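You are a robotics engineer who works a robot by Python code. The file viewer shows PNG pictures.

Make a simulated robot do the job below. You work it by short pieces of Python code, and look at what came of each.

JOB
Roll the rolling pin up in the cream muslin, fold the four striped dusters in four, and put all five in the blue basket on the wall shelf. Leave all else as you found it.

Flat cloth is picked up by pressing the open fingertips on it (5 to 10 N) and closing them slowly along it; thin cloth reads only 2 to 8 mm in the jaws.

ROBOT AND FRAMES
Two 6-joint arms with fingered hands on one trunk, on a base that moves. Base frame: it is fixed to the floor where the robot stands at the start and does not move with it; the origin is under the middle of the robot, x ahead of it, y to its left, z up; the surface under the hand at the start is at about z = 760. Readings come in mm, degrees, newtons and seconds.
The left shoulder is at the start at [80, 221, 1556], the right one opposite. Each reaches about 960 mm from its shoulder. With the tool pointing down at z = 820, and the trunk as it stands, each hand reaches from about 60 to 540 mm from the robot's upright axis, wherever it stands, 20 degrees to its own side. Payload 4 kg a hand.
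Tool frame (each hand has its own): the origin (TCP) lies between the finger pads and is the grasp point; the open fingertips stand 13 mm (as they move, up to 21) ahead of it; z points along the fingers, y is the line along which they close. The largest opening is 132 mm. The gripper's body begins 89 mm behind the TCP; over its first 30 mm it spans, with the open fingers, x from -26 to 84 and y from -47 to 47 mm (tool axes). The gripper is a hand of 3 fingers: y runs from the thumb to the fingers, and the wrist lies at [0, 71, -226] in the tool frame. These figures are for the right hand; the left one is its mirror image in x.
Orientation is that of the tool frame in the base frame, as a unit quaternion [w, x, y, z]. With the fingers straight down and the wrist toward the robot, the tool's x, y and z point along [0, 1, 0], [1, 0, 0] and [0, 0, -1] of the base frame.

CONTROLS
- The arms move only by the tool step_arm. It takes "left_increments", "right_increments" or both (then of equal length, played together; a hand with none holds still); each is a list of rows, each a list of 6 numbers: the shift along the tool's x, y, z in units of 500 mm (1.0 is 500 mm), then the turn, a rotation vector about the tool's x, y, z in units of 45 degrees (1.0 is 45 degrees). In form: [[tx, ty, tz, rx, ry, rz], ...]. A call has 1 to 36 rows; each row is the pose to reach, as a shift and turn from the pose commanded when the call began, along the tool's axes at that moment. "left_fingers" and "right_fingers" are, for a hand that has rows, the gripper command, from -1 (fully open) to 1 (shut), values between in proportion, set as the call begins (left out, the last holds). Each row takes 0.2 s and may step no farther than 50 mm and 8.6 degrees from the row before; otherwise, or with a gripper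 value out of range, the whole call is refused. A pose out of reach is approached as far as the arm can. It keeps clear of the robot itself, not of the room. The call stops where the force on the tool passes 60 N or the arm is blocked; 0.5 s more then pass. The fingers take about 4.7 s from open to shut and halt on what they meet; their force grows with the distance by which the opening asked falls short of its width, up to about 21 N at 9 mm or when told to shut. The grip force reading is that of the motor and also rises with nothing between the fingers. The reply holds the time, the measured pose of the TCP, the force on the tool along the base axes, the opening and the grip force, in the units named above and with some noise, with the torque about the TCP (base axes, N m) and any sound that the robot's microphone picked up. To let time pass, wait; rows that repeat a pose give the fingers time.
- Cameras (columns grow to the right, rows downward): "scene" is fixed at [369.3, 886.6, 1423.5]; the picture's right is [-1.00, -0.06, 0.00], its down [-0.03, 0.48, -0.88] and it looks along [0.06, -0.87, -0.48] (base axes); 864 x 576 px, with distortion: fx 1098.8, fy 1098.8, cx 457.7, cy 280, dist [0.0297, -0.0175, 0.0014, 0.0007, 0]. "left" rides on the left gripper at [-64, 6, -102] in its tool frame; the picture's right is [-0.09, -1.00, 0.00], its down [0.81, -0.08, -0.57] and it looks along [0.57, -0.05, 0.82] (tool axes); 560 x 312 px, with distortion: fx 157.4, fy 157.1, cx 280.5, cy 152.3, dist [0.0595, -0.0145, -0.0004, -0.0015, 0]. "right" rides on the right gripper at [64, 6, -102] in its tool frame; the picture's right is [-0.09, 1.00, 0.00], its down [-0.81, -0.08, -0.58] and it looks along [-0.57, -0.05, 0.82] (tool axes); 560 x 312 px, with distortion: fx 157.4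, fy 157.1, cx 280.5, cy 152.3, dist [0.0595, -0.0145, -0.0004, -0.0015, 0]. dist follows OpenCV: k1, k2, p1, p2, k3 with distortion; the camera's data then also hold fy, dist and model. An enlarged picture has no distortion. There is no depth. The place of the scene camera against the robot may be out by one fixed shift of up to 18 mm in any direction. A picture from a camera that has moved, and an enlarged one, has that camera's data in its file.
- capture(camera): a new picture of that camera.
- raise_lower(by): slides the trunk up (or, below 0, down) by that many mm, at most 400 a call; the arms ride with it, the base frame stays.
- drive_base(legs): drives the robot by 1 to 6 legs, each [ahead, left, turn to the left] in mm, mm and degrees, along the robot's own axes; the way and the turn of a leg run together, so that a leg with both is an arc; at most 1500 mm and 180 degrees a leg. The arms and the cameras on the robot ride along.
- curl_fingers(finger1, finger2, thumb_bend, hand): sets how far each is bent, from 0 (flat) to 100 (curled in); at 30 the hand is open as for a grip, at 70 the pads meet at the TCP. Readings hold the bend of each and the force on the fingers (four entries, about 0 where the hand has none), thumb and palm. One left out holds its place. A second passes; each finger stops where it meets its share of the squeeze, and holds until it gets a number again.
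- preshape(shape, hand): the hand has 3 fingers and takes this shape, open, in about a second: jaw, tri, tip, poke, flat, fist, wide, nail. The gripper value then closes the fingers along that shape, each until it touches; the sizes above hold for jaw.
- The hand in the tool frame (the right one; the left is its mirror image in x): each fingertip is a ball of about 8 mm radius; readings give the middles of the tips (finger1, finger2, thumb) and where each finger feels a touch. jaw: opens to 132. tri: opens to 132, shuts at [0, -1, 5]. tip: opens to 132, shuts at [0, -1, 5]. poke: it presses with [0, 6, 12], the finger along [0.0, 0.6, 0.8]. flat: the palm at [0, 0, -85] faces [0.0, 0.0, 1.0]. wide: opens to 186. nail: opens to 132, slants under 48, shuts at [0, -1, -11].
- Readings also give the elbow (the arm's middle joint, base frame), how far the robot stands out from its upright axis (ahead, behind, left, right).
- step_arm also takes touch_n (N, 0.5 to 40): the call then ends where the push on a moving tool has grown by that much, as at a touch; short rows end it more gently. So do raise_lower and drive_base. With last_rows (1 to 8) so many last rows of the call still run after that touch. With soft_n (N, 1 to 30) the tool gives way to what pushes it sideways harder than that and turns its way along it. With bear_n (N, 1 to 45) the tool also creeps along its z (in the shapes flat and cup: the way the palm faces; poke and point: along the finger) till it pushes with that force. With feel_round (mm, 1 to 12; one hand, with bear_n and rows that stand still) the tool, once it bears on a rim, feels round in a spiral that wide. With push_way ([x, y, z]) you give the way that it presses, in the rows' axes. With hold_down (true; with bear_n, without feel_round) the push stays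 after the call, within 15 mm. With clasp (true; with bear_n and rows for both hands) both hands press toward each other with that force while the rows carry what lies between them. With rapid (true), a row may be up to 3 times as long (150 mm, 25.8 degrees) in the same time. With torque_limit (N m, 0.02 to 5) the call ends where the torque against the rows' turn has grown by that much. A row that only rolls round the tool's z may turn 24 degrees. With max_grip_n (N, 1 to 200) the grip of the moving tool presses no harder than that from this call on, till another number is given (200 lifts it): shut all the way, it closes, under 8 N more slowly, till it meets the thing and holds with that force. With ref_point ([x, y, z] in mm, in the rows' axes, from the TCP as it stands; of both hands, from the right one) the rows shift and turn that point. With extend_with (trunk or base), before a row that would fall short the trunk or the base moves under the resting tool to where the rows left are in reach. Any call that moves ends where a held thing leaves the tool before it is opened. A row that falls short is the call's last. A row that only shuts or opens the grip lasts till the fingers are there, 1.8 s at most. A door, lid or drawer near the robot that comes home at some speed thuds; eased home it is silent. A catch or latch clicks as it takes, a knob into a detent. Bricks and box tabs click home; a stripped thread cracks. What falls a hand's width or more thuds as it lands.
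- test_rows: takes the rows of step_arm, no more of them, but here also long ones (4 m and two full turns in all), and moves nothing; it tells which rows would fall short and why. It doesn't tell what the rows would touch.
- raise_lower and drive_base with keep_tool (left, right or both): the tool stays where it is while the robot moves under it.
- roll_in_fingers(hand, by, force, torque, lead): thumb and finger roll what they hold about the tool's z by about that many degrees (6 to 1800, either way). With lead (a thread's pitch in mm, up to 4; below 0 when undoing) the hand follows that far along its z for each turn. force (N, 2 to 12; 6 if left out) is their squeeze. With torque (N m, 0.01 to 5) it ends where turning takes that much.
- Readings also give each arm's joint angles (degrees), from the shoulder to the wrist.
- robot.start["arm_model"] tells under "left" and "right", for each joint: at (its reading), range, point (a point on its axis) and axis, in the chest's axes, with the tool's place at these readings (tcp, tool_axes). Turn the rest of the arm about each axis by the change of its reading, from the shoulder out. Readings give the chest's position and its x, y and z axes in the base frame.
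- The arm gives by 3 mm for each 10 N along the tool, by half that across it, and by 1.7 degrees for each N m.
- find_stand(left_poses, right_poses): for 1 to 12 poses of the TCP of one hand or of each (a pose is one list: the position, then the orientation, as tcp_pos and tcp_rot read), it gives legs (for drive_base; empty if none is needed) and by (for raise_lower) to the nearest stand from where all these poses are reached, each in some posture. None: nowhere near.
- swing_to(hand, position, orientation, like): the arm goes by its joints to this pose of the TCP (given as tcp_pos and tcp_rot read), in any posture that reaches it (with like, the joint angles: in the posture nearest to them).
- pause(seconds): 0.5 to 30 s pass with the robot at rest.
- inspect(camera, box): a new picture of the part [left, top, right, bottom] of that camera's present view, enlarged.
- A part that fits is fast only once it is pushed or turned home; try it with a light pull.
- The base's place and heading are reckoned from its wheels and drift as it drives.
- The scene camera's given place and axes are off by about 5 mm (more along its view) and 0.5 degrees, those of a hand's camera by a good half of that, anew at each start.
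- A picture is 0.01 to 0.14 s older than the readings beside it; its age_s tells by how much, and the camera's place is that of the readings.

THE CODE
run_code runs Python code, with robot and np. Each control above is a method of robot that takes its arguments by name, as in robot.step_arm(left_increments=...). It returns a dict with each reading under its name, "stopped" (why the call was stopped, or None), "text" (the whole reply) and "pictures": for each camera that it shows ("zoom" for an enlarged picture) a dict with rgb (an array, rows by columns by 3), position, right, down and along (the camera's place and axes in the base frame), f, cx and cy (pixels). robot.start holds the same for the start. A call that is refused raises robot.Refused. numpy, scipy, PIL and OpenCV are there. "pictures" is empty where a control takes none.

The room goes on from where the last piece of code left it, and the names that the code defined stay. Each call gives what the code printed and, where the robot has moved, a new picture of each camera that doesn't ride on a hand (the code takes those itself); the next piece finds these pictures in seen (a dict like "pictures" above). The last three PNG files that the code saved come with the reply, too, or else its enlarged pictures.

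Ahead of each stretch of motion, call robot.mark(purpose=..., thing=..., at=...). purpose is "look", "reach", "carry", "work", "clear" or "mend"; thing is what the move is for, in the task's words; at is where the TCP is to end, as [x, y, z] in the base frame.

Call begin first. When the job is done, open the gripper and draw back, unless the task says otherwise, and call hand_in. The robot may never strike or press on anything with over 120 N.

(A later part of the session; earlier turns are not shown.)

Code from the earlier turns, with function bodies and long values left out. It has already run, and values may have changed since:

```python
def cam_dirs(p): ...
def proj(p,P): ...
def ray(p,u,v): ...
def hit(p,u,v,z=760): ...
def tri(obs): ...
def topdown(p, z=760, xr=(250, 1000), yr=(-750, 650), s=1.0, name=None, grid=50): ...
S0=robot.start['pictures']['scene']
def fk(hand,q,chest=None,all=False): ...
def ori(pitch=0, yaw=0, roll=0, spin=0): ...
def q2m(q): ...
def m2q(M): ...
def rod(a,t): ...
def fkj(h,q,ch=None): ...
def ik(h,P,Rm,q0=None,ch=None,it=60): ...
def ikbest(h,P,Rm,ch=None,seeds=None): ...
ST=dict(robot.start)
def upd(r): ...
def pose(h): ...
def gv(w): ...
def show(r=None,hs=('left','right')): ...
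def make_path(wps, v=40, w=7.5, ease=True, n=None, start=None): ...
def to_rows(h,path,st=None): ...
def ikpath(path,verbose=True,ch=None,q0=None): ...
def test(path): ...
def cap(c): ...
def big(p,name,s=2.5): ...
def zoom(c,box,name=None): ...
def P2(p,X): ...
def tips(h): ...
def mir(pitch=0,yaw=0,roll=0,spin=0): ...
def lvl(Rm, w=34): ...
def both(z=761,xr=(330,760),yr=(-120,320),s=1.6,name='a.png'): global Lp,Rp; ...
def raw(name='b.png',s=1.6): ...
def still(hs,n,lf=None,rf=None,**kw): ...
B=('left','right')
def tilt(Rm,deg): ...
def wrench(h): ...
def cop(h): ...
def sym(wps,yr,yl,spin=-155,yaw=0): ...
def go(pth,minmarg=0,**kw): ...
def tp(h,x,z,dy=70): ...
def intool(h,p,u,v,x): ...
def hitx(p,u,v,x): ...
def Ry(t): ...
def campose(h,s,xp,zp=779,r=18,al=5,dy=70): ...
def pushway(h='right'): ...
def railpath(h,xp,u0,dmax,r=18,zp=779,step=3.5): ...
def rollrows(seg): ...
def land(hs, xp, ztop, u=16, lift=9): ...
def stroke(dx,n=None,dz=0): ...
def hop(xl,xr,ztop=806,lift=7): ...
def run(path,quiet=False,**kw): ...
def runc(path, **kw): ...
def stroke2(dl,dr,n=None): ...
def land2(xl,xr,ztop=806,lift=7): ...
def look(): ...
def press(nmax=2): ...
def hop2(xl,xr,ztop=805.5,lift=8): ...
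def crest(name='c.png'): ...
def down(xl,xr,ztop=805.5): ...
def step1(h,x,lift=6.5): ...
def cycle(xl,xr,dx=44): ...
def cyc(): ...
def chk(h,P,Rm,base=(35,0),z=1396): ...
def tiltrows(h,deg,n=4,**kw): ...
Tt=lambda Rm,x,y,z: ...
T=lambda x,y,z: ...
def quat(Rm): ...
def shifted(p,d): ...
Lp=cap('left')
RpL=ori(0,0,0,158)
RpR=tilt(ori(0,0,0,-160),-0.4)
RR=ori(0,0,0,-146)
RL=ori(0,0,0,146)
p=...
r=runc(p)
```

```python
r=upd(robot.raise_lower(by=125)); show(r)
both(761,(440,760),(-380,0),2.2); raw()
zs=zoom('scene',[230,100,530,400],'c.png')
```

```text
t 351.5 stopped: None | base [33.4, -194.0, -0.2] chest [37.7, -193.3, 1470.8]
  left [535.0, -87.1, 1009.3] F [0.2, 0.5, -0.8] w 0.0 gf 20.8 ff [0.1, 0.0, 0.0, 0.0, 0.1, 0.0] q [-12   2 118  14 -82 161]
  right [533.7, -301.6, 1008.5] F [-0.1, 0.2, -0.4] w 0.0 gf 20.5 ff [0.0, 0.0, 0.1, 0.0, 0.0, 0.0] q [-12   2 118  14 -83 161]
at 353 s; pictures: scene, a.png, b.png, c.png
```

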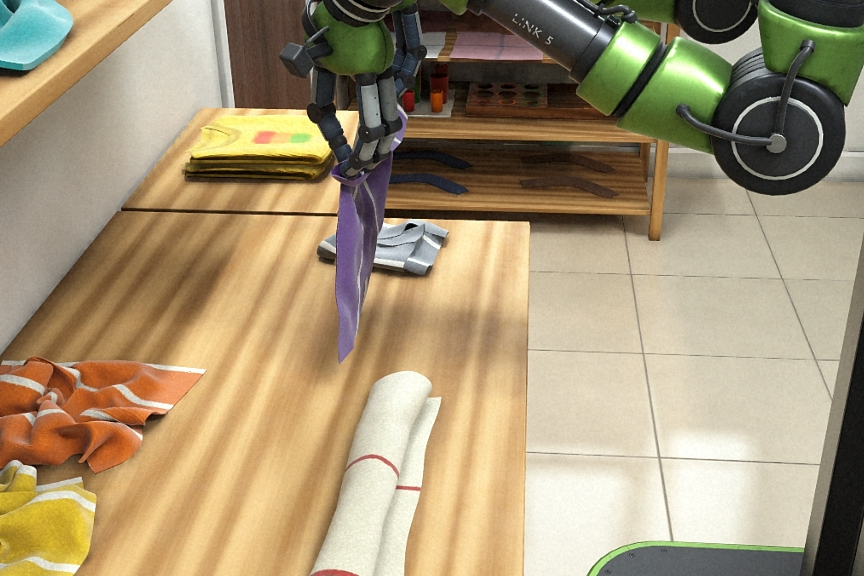

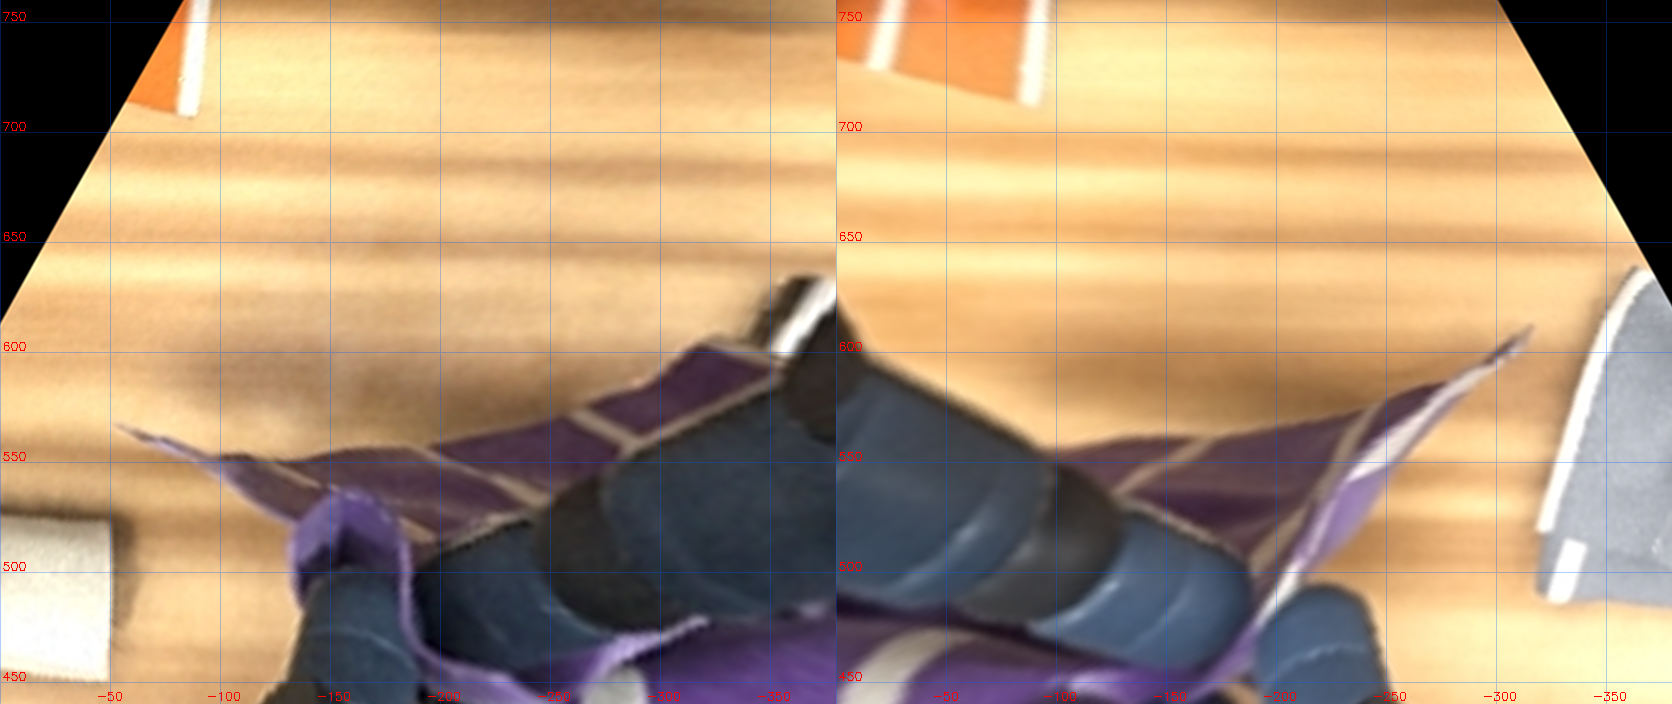

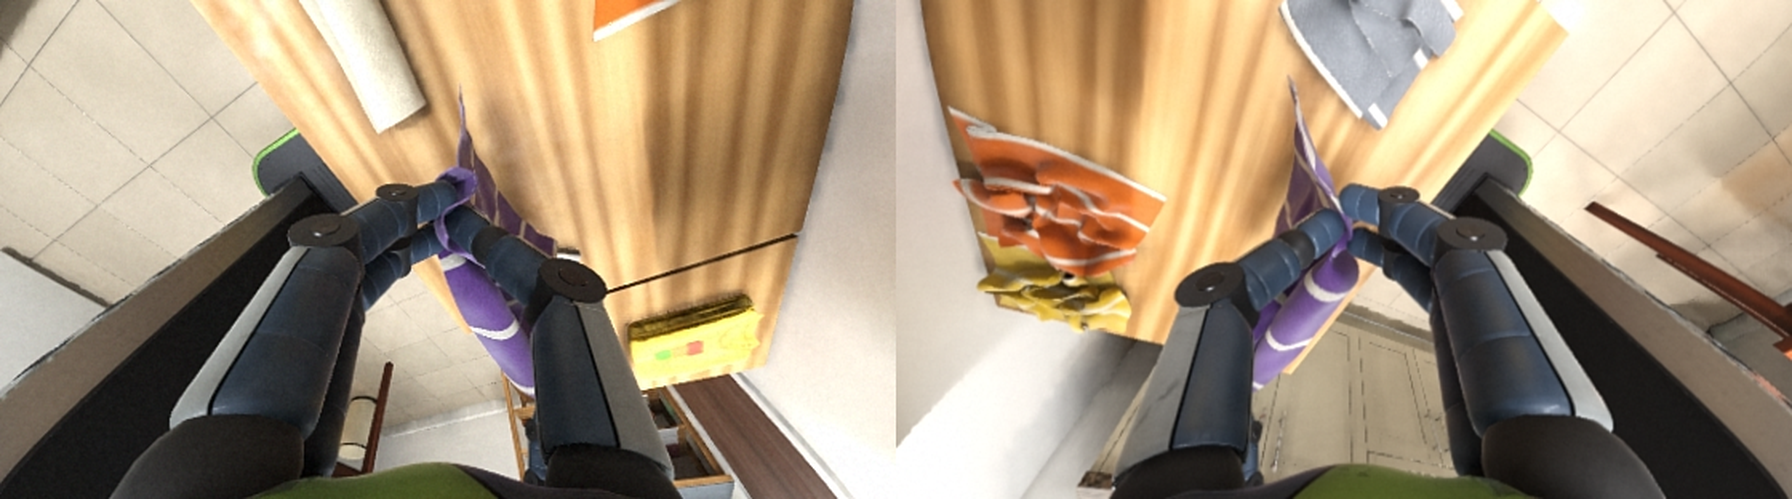

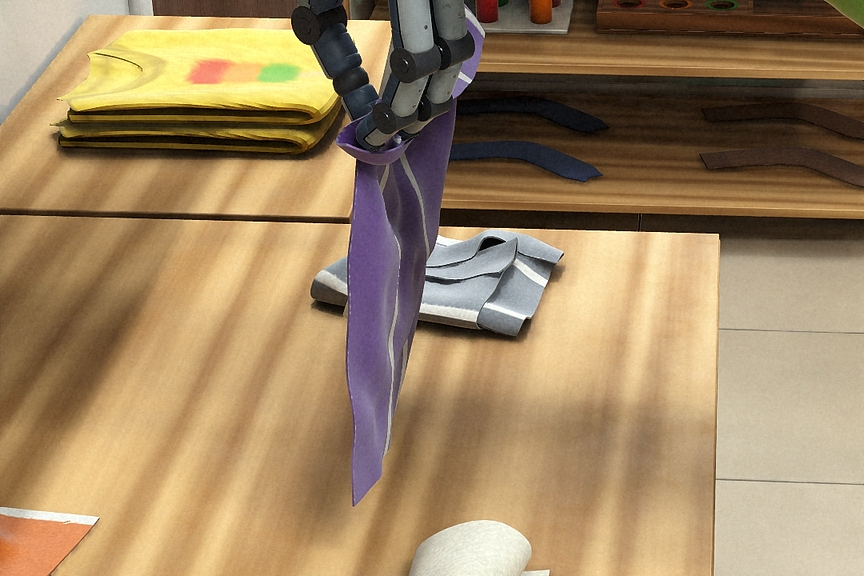

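```python
def hity(p,u,v,y):
    o,d=np.array(p['position']),None
    a=hit(p,u,v,0.); d=a-o; return o+d*(y-o[1])/d[1]
print(hity(S0,270,35,-55),hity(S0,220,100,-55),hity(S0,235,55,-55))
print(tri([(S0,341,363),(Lp,460/1.6,86/1.6)]))
pR=[((570,-302,985),RR),((630,-303,922),RR),((692,-303,858),RR)]
pL=[((573,-83,985),RL),((637,-80,922),RL),((700,-78,858),RL)]
p=make_path({'right':pR,'left':pL},v=24); ikpath(p)
```

```text
[ 595.070017    -55.         1144.92742574] [ 646.25469239  -55.         1083.76013521] [ 628.181827    -55.         1126.16362047]
(array([558.34679987, -53.55144062, 801.935125  ]), [8.76426641897182, 8.764266418971753])
right rows 12 min margin 12 at 0 max err 0.0 max dq 7 q_end [ -8  24  62  21 -51 146] wrist end [ 633. -343. 1084.] wrist xmax [ 633. -343. 1084.]
left rows 12 min margin 12 at 0 max err 0.0 max dq 7 q_end [ -7  25  60  22 -51 145] wrist end [ 641.  -38. 1084.] wrist xmax [ 641.  -38. 1084.]
at 353 s; pictures: none, as the robot has not moved
```

```python
robot.mark(purpose='work',thing='purple striped duster',at=[692,-303,858])
r=runc(p); show(r)
both(761,(480,800),(-380,0),2.2); raw()
zs=zoom('scene',[150,200,420,410],'c.png')
```

```text
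t 355.7 stopped: None | base [33.4, -194.0, -0.2] chest [40.0, -193.2, 1470.7]
  left [699.9, -78.0, 858.6] F [0.1, -0.3, -0.4] w 0.0 gf 21.0 ff [0.0, 0.0, 0.1, 0.0, 0.0, 0.1] q [ -7  24  63  22 -52 145]
  right [693.6, -302.3, 860.4] F [0.0, 0.7, 0.4] w 0.0 gf 21.5 ff [0.0, 0.0, 0.0, 0.1, 0.1, 0.1] q [ -8  23  65  21 -52 146]
at 356 s; pictures: scene, a.png, b.png, c.png
```

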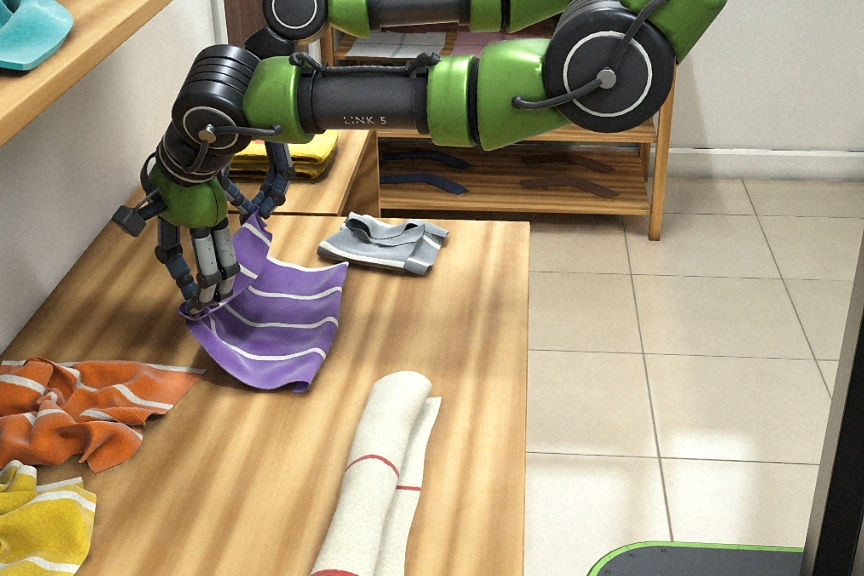

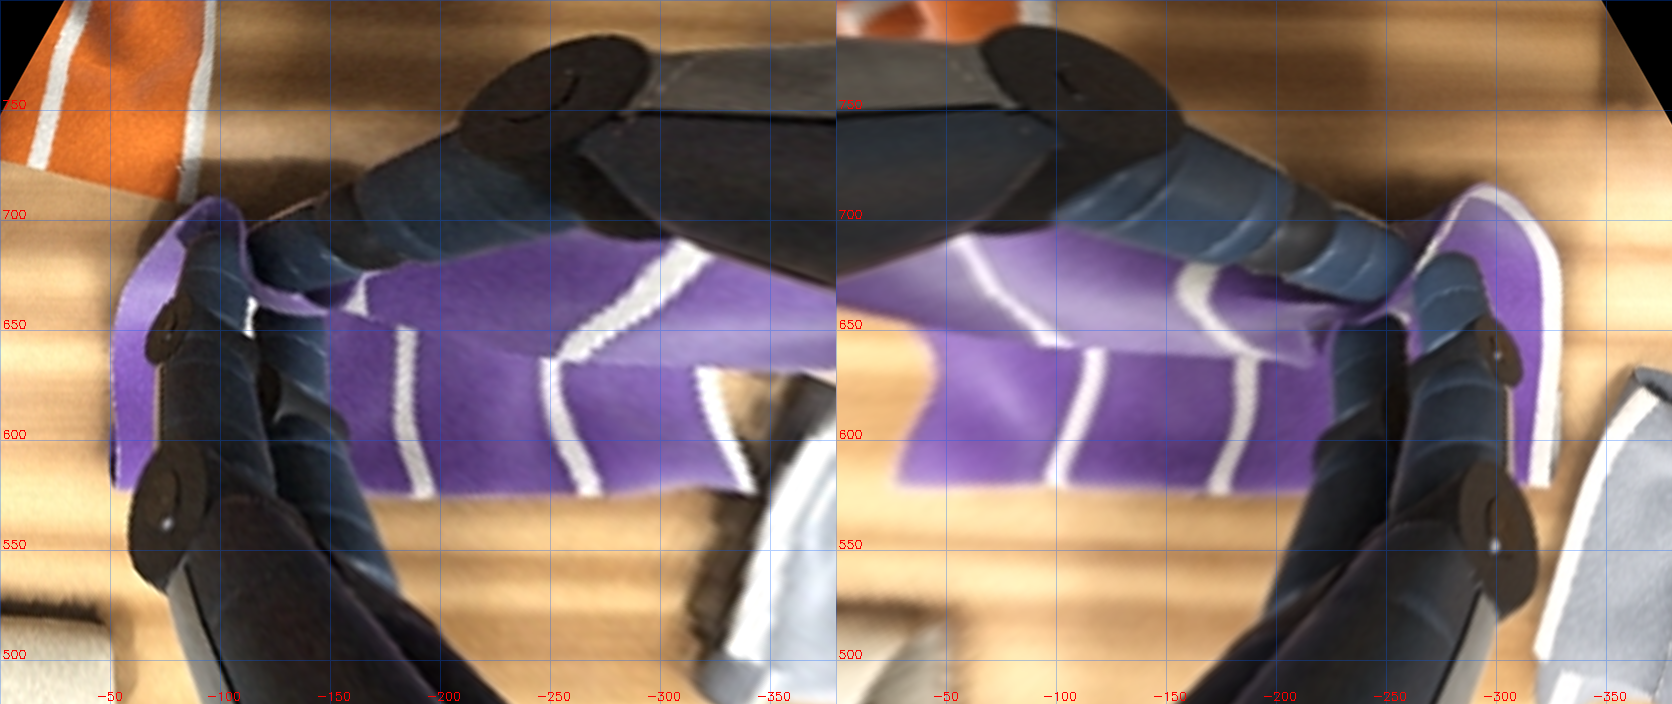

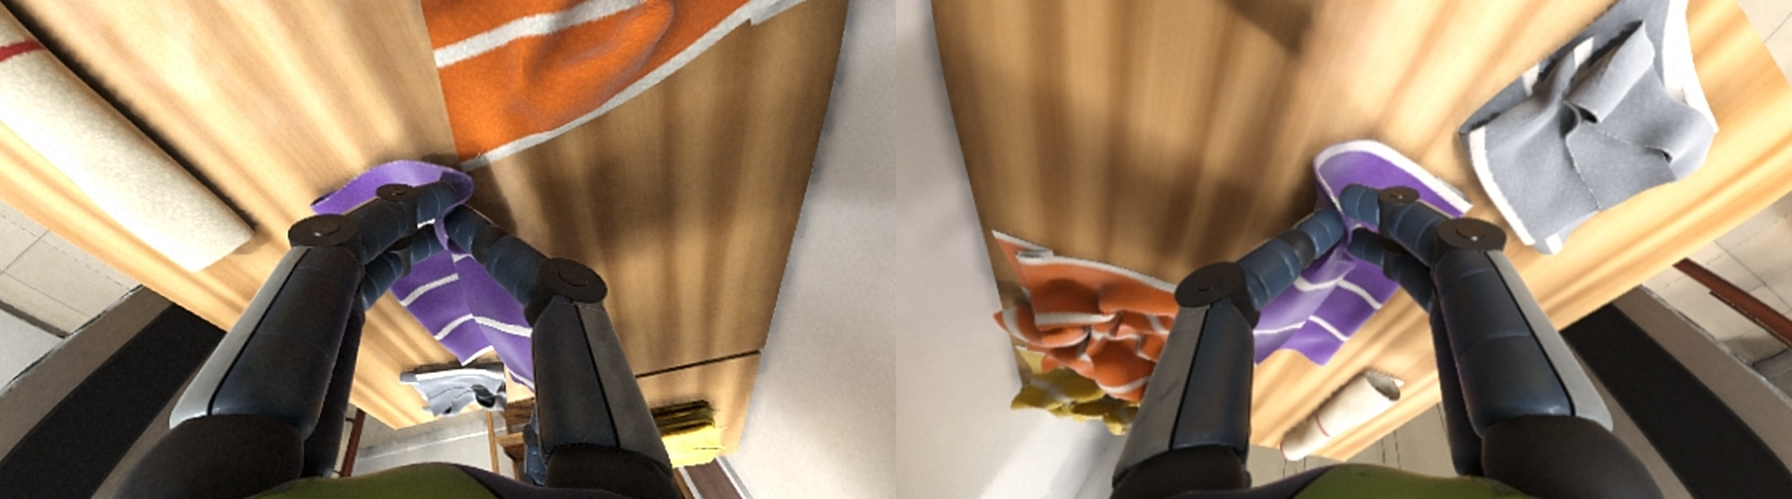

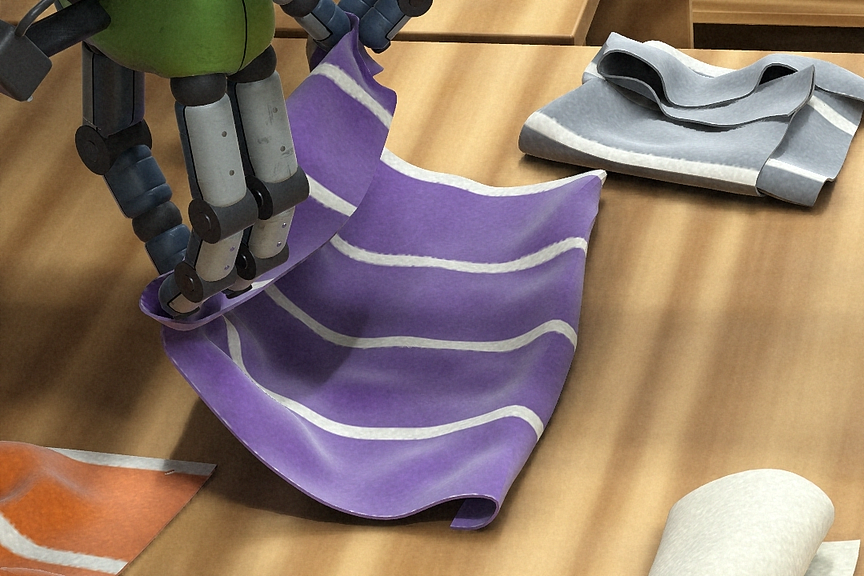

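```python
RRp=ori(12,0,0,-146); RLp=ori(12,0,0,146)
p=make_path({'right':[((742,-308,872),RRp)],'left':[((746,-83,872),RLp)]},v=14); ikpath(p)
r=go(p)
both(761,(520,820),(-380,0),2.2); raw()
zs=zoom('scene',[120,200,390,410],'c.png')
```

```text
right rows 6 min margin 27 at 0 max err 0.1 max dq 3 q_end [ -8  24  61  25 -40 138] wrist end [ 638. -348. 1081.] wrist xmax [ 638. -348. 1081.]
left rows 6 min margin 28 at 0 max err 0.1 max dq 3 q_end [ -7  25  60  25 -39 139] wrist end [ 642.  -43. 1080.] wrist xmax [ 642.  -43. 1080.]
t 357.5 stopped: None | base [33.4, -194.0, -0.2] chest [40.1, -193.3, 1470.7]
  right [742.5, -308.5, 871.6] F [0.6, 0.3, 0.3] w 0.0 gf 20.9 ff [0.1, 0.0, 0.0, 0.0, 0.1, 0.1] q [ -8  24  62  25 -40 138]
  left [746.4, -83.2, 871.6] F [-0.4, 0.2, 0.3] w 0.0 gf 21.4 ff [0.0, 0.0, 0.0, 0.1, 0.1, 0.0] q [ -8  24  62  24 -40 139]
at 358 s; pictures: scene, a.png, b.png, c.png
```

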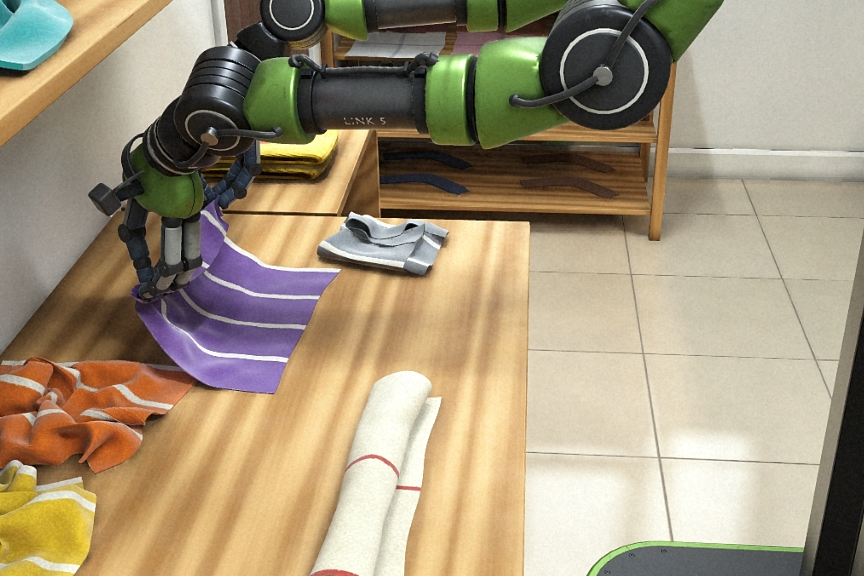

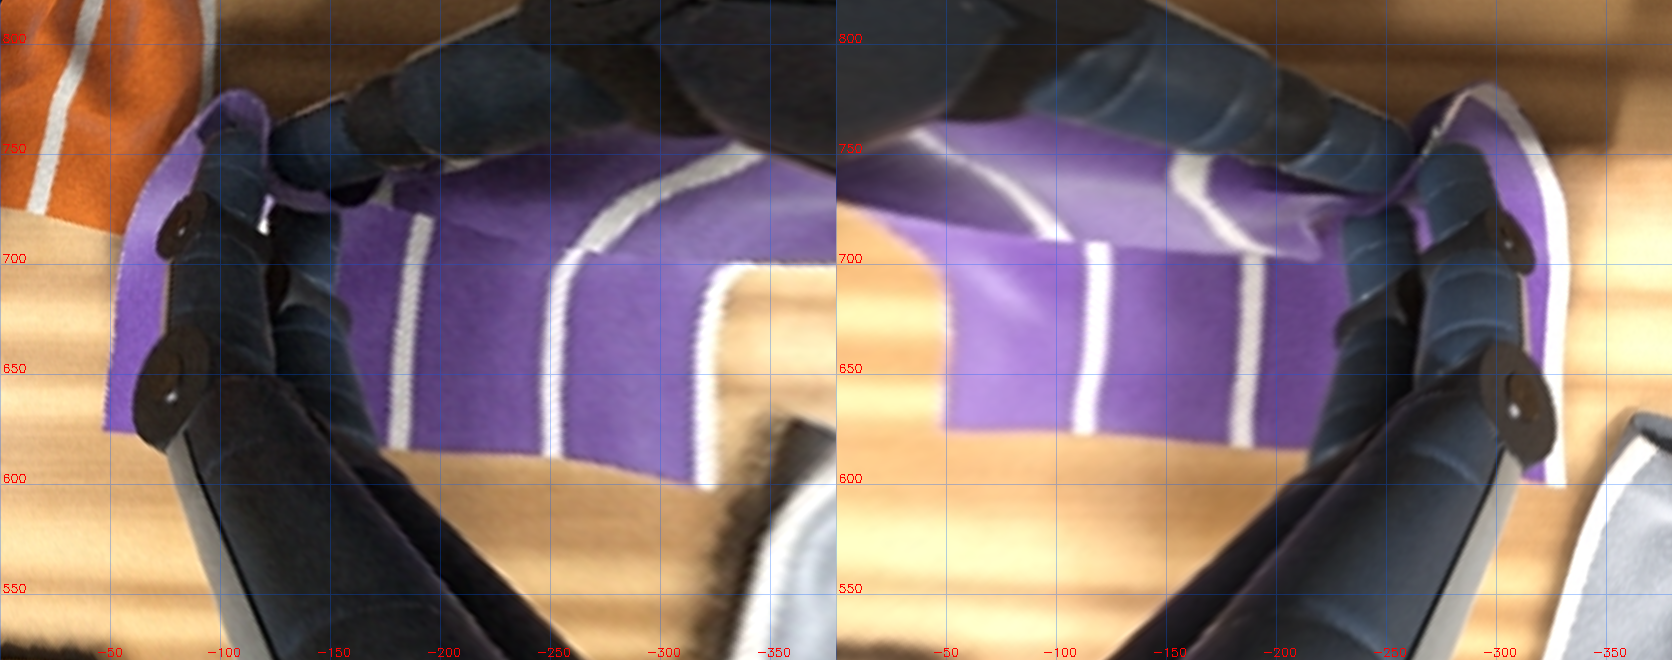

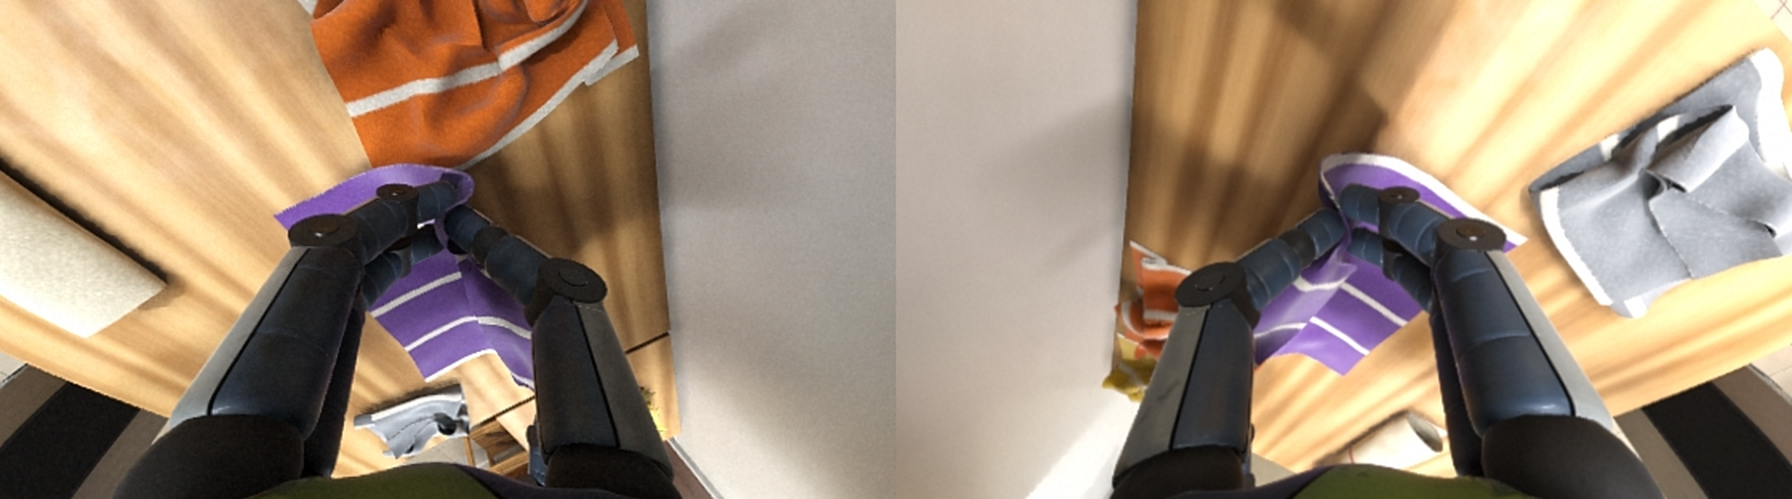

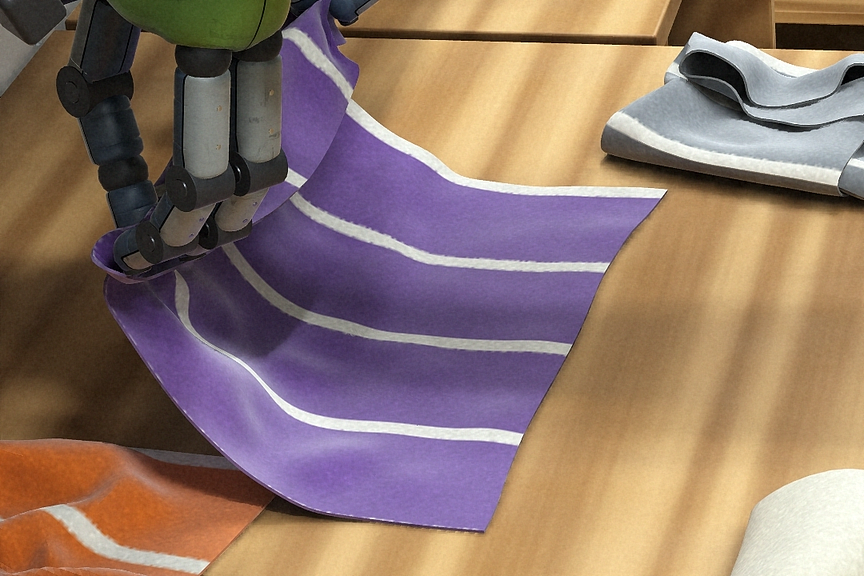

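```python
RRf=ori(-4,0,0,-148); RLf=ori(-4,0,0,146)
p=make_path({'right':[((715,-306,850),ori(6,0,0,-147)),((680,-305,815),RRf),((658,-305,792),RRf)],'left':[((725,-80,850),ori(6,0,0,146)),((695,-78,815),RLf),((674,-78,792),RLf)]},v=16); ikpath(p)
r=go(p)
both(765,(560,820),(-380,0),2.3); raw()
zs=zoom('scene',[150,220,370,410],'c.png')
```

```text
right rows 10 min margin 26 at 6 max err 0.1 max dq 2 q_end [ -8  23  53  22 -45 145] wrist end [ 614. -343. 1021.] wrist xmax [ 637. -348. 1078.]
left rows 10 min margin 31 at 6 max err 0.1 max dq 3 q_end [ -7  26  47  25 -44 140] wrist end [ 631.  -38. 1021.] wrist xmax [ 651.  -38. 1042.]
t 360.1 stopped: None | base [33.4, -194.0, -0.2] chest [39.9, -193.3, 1470.7]
  right [657.5, -304.4, 792.1] F [0.1, 0.4, -0.1] w 0.0 gf 21.0 ff [0.1, 0.0, 0.0, 0.0, 0.0, 0.0] q [ -9  22  54  22 -45 146]
  left [673.9, -78.6, 791.8] F [0.6, 0.9, -0.9] w 0.0 gf 20.8 ff [0.0, 0.1, 0.0, 0.1, 0.1, 0.1] q [ -7  26  49  25 -44 141]
at 360 s; pictures: scene, a.png, b.png, c.png
```

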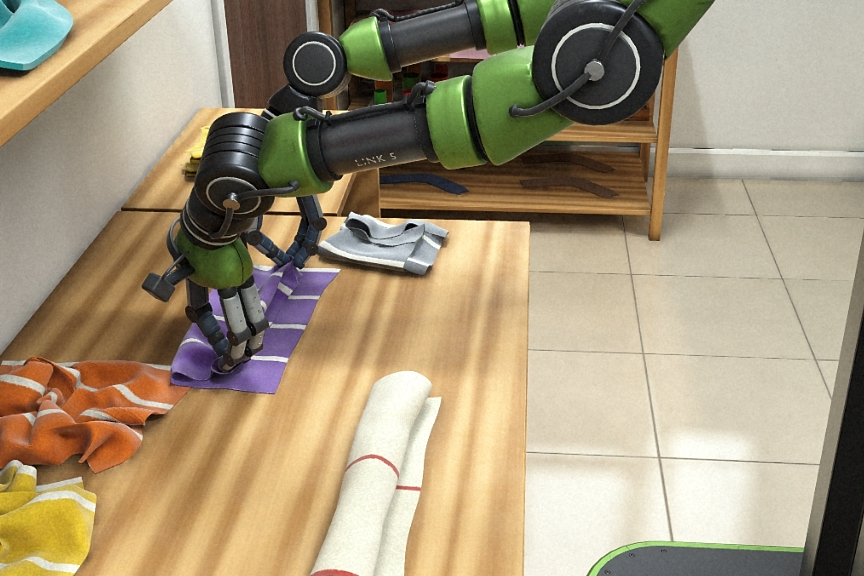

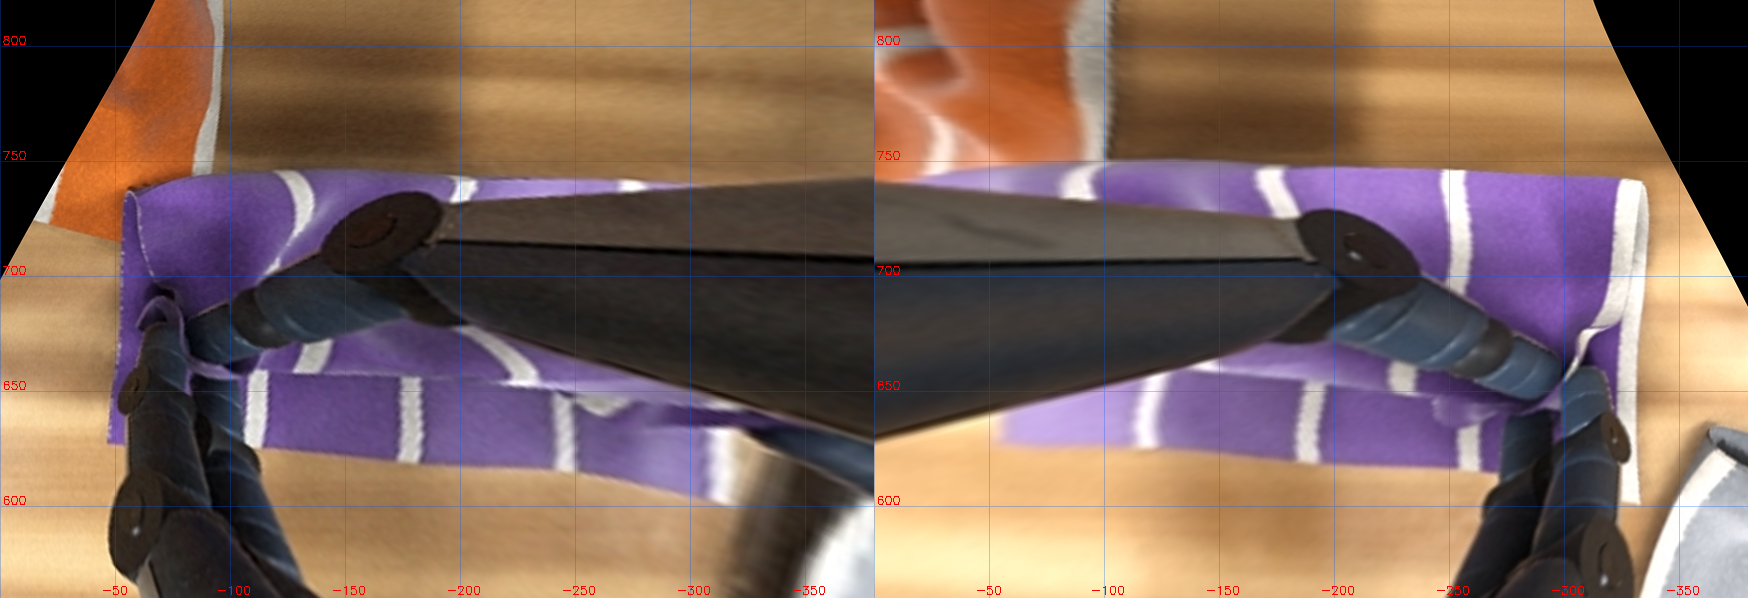

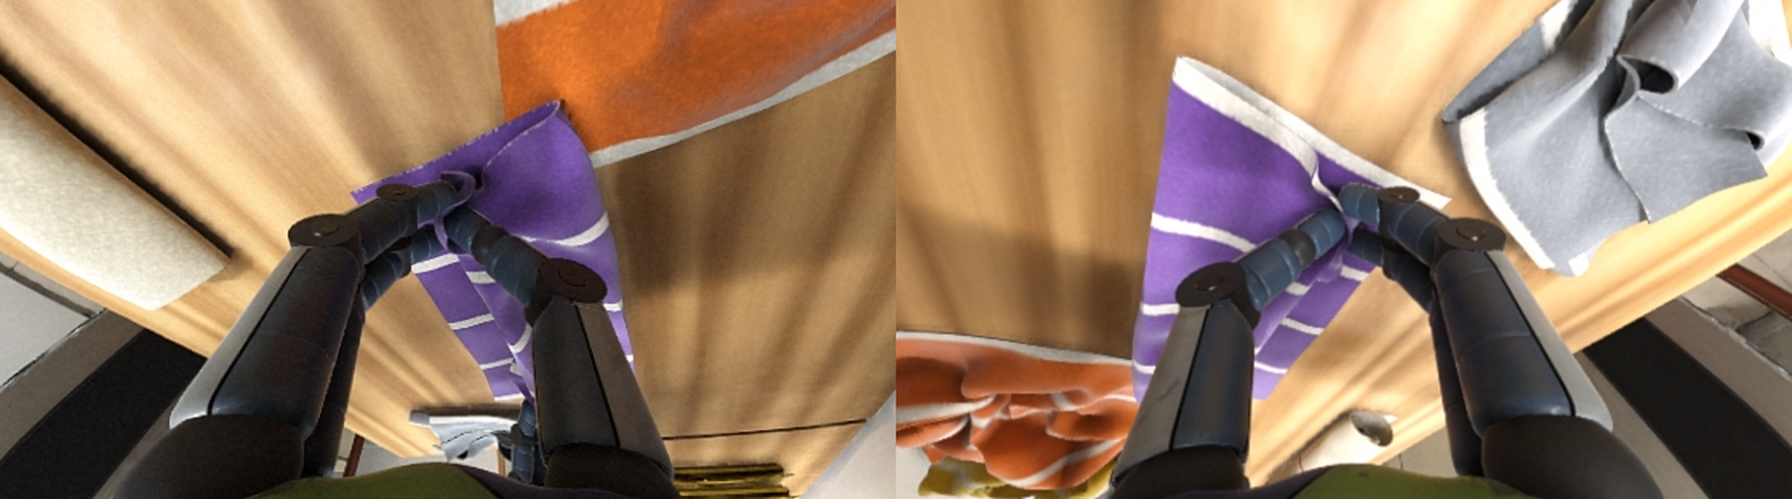

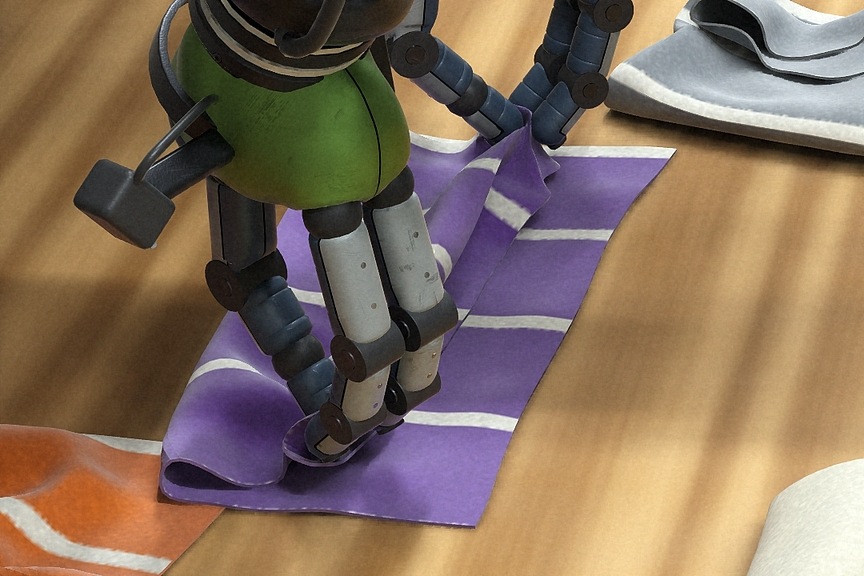

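```python
RRu=tilt(ori(0,0,0,-162),-0.2); RLu=tilt(ori(0,0,0,162),-0.2)
p=make_path({'right':[((657,-305,778),RRu)],'left':[((673,-77,778),RLu)]},v=6,w=5,ease=False)
r=go(p,quiet=True)
Z0={h:wrench(h) for h in B}
r=still(B,4,bear_n=4); print(cop('left'),cop('right'))
both(765,(560,820),(-380,0),2.3)
zs=zoom('scene',[150,220,370,410],'c.png')
```

```text
t 362.5 stopped: None | base [33.4, -194.0, -0.2] chest [38.4, -193.4, 1470.8]
  left [673.3, -77.6, 779.2] F [0.5, -1.0, 2.8] w 0.0 gf 20.7 ff [0.0, 0.1, 0.0, 0.0, 0.0, 0.0] q [ -9  22  52  10 -34 165]
  right [657.1, -305.3, 776.4] F [0.0, 1.1, 3.3] w 0.0 gf 20.8 ff [0.0, 0.1, 0.0, 0.0, 0.0, 0.0] q [-11  20  55   8 -35 167]
{'f': array([ 0.5, -0.5, -0.8]), 'm': array([-0.041,  0.003,  0.   ]), 'y': np.float64(59.0), 'x': np.float64(-3.8)} {'f': array([-0.4,  0.3, -2.6]), 'm': array([-0.041,  0.029, -0.   ]), 'y': np.float64(14.3), 'x': np.float64(13.1)}
at 363 s; pictures: scene, a.png, c.png
```

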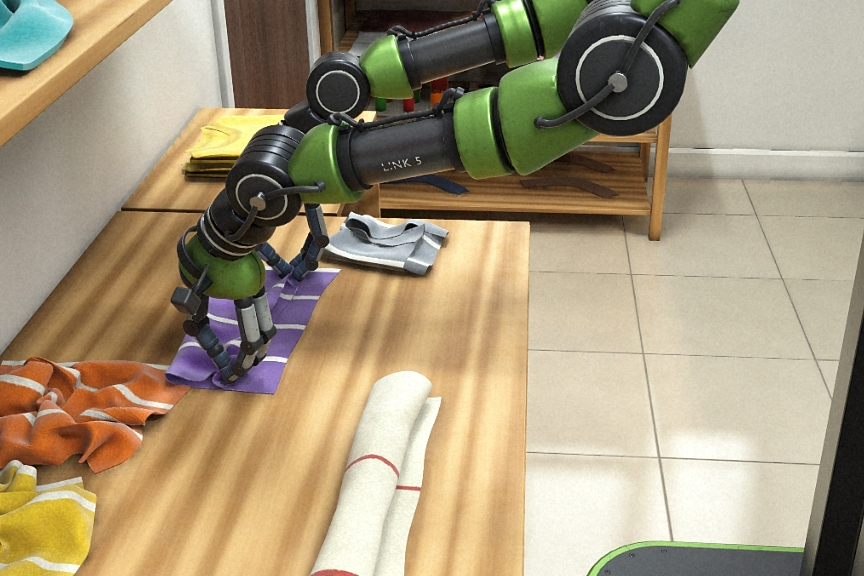

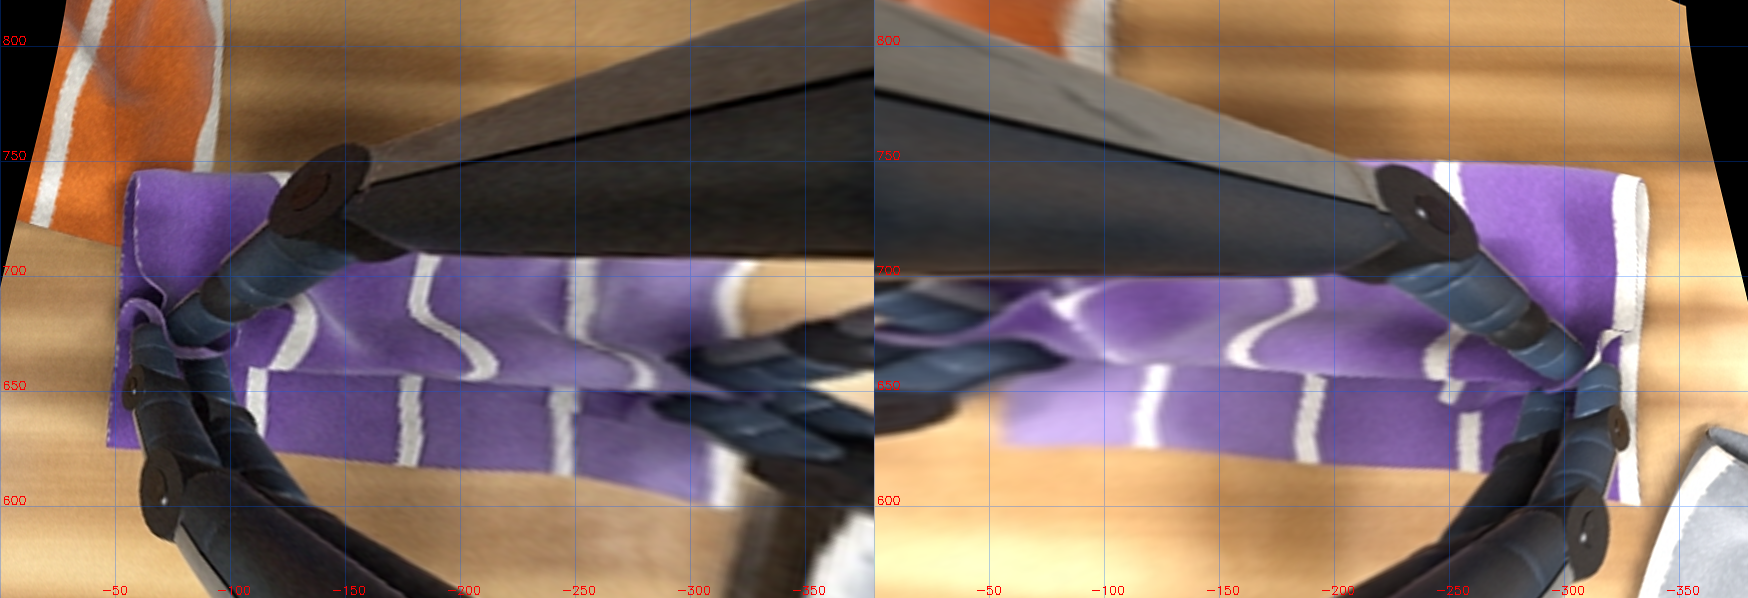

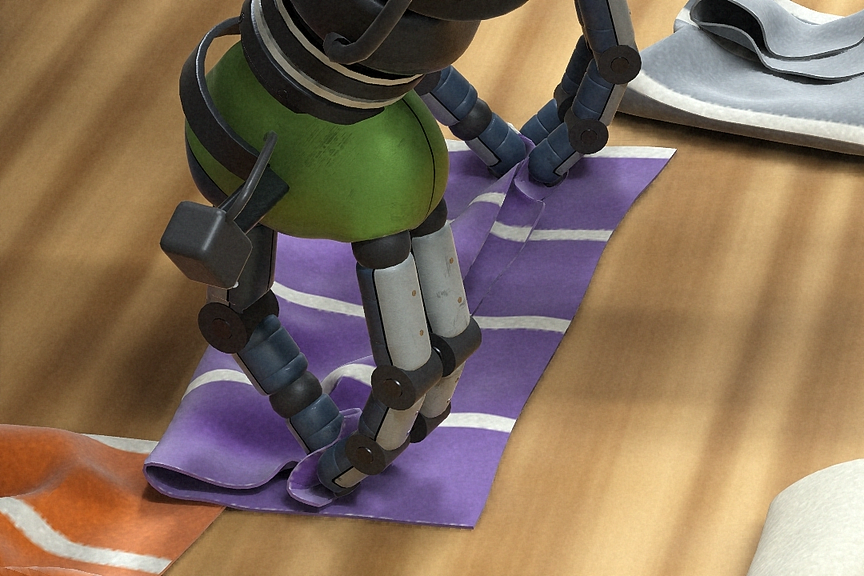

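```python
rows=[[0,min(20,2.6*(i+1))/500,0,0,0,0] for i in range(9)]
r=upd(robot.step_arm(left_increments=rows,right_increments=rows,left_fingers=gv(42),right_fingers=gv(42),bear_n=4)); show(r); print(cop('left'),cop('right'))
both(765,(560,820),(-380,0),2.3)
zs=zoom('scene',[150,220,370,410],'c.png')
```

```text
t 365.0 stopped: None | base [33.4, -194.0, -0.2] chest [38.0, -193.3, 1470.8]
  left [655.1, -70.8, 775.4] F [1.4, 0.5, 4.3] w 37.6 gf 0.6 ff [0.0, 0.0, 0.0, 0.0, 0.0, 0.0] q [ -9  18  57  10 -35 165]
  right [638.6, -311.1, 775.5] F [0.2, -0.1, 5.0] w 27.6 gf 0.9 ff [0.1, 0.0, 0.0, 0.0, 0.0, 0.0] q [-10  16  60   9 -36 167]
{'f': array([-1.2, -0.9, -2.3]), 'm': array([ 0.123, -0.073, -0.02 ]), 'y': np.float64(-48.9), 'x': np.float64(-24.6)} {'f': array([ 0.8,  0.5, -4.3]), 'm': array([ 0.015, -0.048,  0.01 ]), 'y': np.float64(-5.0), 'x': np.float64(-13.4)}
at 365 s; pictures: scene, a.png, c.png
```

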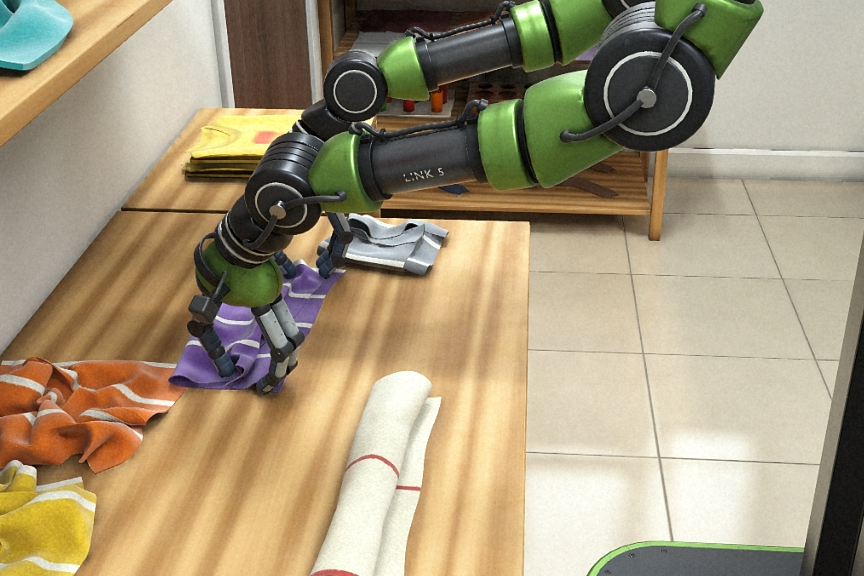

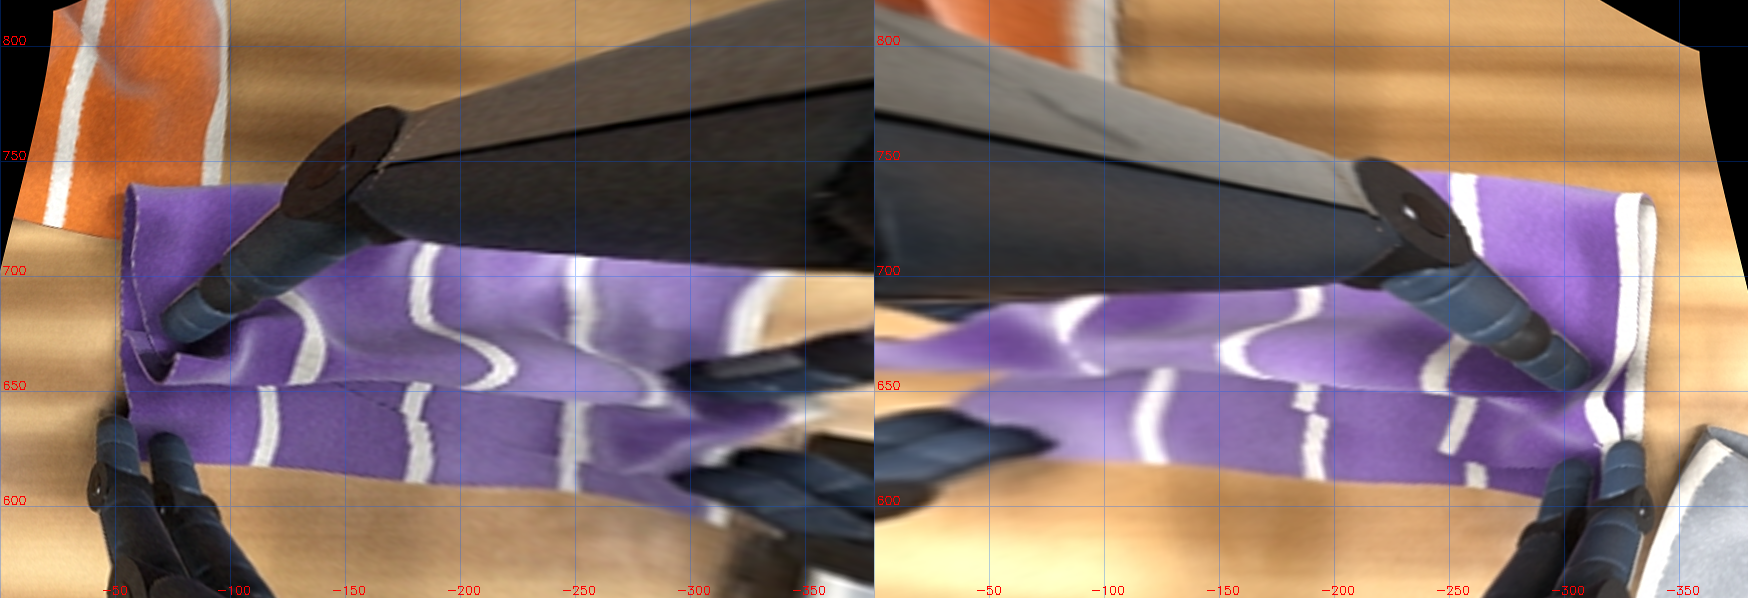

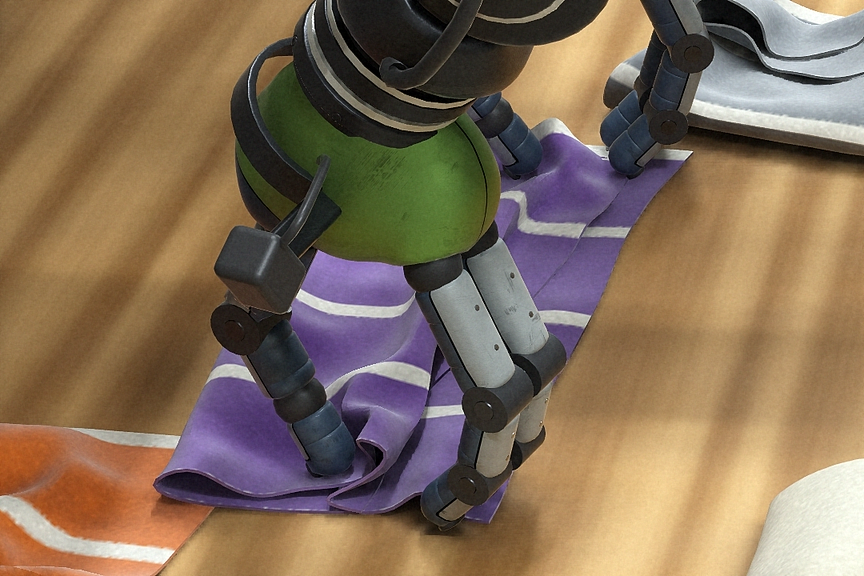

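```python
robot.mark(purpose='mend',thing='purple striped duster',at=[590,-297,776])
def rowsb(h,d,n):
    P,Rm=pose(h); v=Rm.T@np.array(d,float)/500
    w=np.cumsum([0.5]+[1]*(n-2)+[0.5]); w=w/w[-1]
    return [[float(v[0]*k),float(v[1]*k),0.,0,0,0] for k in w]
r=upd(robot.step_arm(left_increments=rowsb('left',(-48,14,0),7),right_increments=rowsb('right',(-48,14,0),7),bear_n=4)); show(r)
PL,PR=pose('left')[0],pose('right')[0]
p=make_path({'right':[((PR[0]+2,PR[1],806),RRu),((665,-292,812),RRu)],'left':[((PL[0]+2,PL[1],806),RLu),((668,-68,812),RLu)]},v=[14,22])
r=go(p,lf=44,rf=44)
both(765,(520,780),(-370,10),2.3); raw()
zs=zoom('scene',[180,220,400,410],'c.png')
```

```text
t 366.9 stopped: None | base [33.4, -194.0, -0.2] chest [37.7, -193.3, 1470.7]
  left [607.8, -57.4, 775.6] F [2.3, -0.3, 4.2] w 36.9 gf 0.6 ff [0.1, 0.0, 0.0, 0.0, 0.0, 0.1] q [ -8   9  69  10 -39 164]
  right [590.5, -297.6, 775.8] F [1.6, -0.5, 3.5] w 26.8 gf 0.1 ff [0.0, 0.0, 0.0, 0.1, 0.1, 0.1] q [-13   8  71   5 -39 172]
t 369.2 stopped: None | base [33.4, -194.0, -0.2] chest [39.3, -193.2, 1470.7]
  right [664.5, -292.1, 809.6] F [-0.2, 0.2, 0.1] w 42.6 gf 0.0 ff [0.0, 0.1, 0.0, 0.1, 0.1, 0.1] q [-12  20  61   5 -41 171]
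  left [666.0, -67.7, 809.4] F [0.1, 0.5, -0.8] w 44.1 gf 0.0 ff [0.1, 0.1, 0.1, 0.1, 0.0, 0.1] q [ -8  19  63   9 -42 166]
at 369 s; pictures: scene, a.png, b.png, c.png
```

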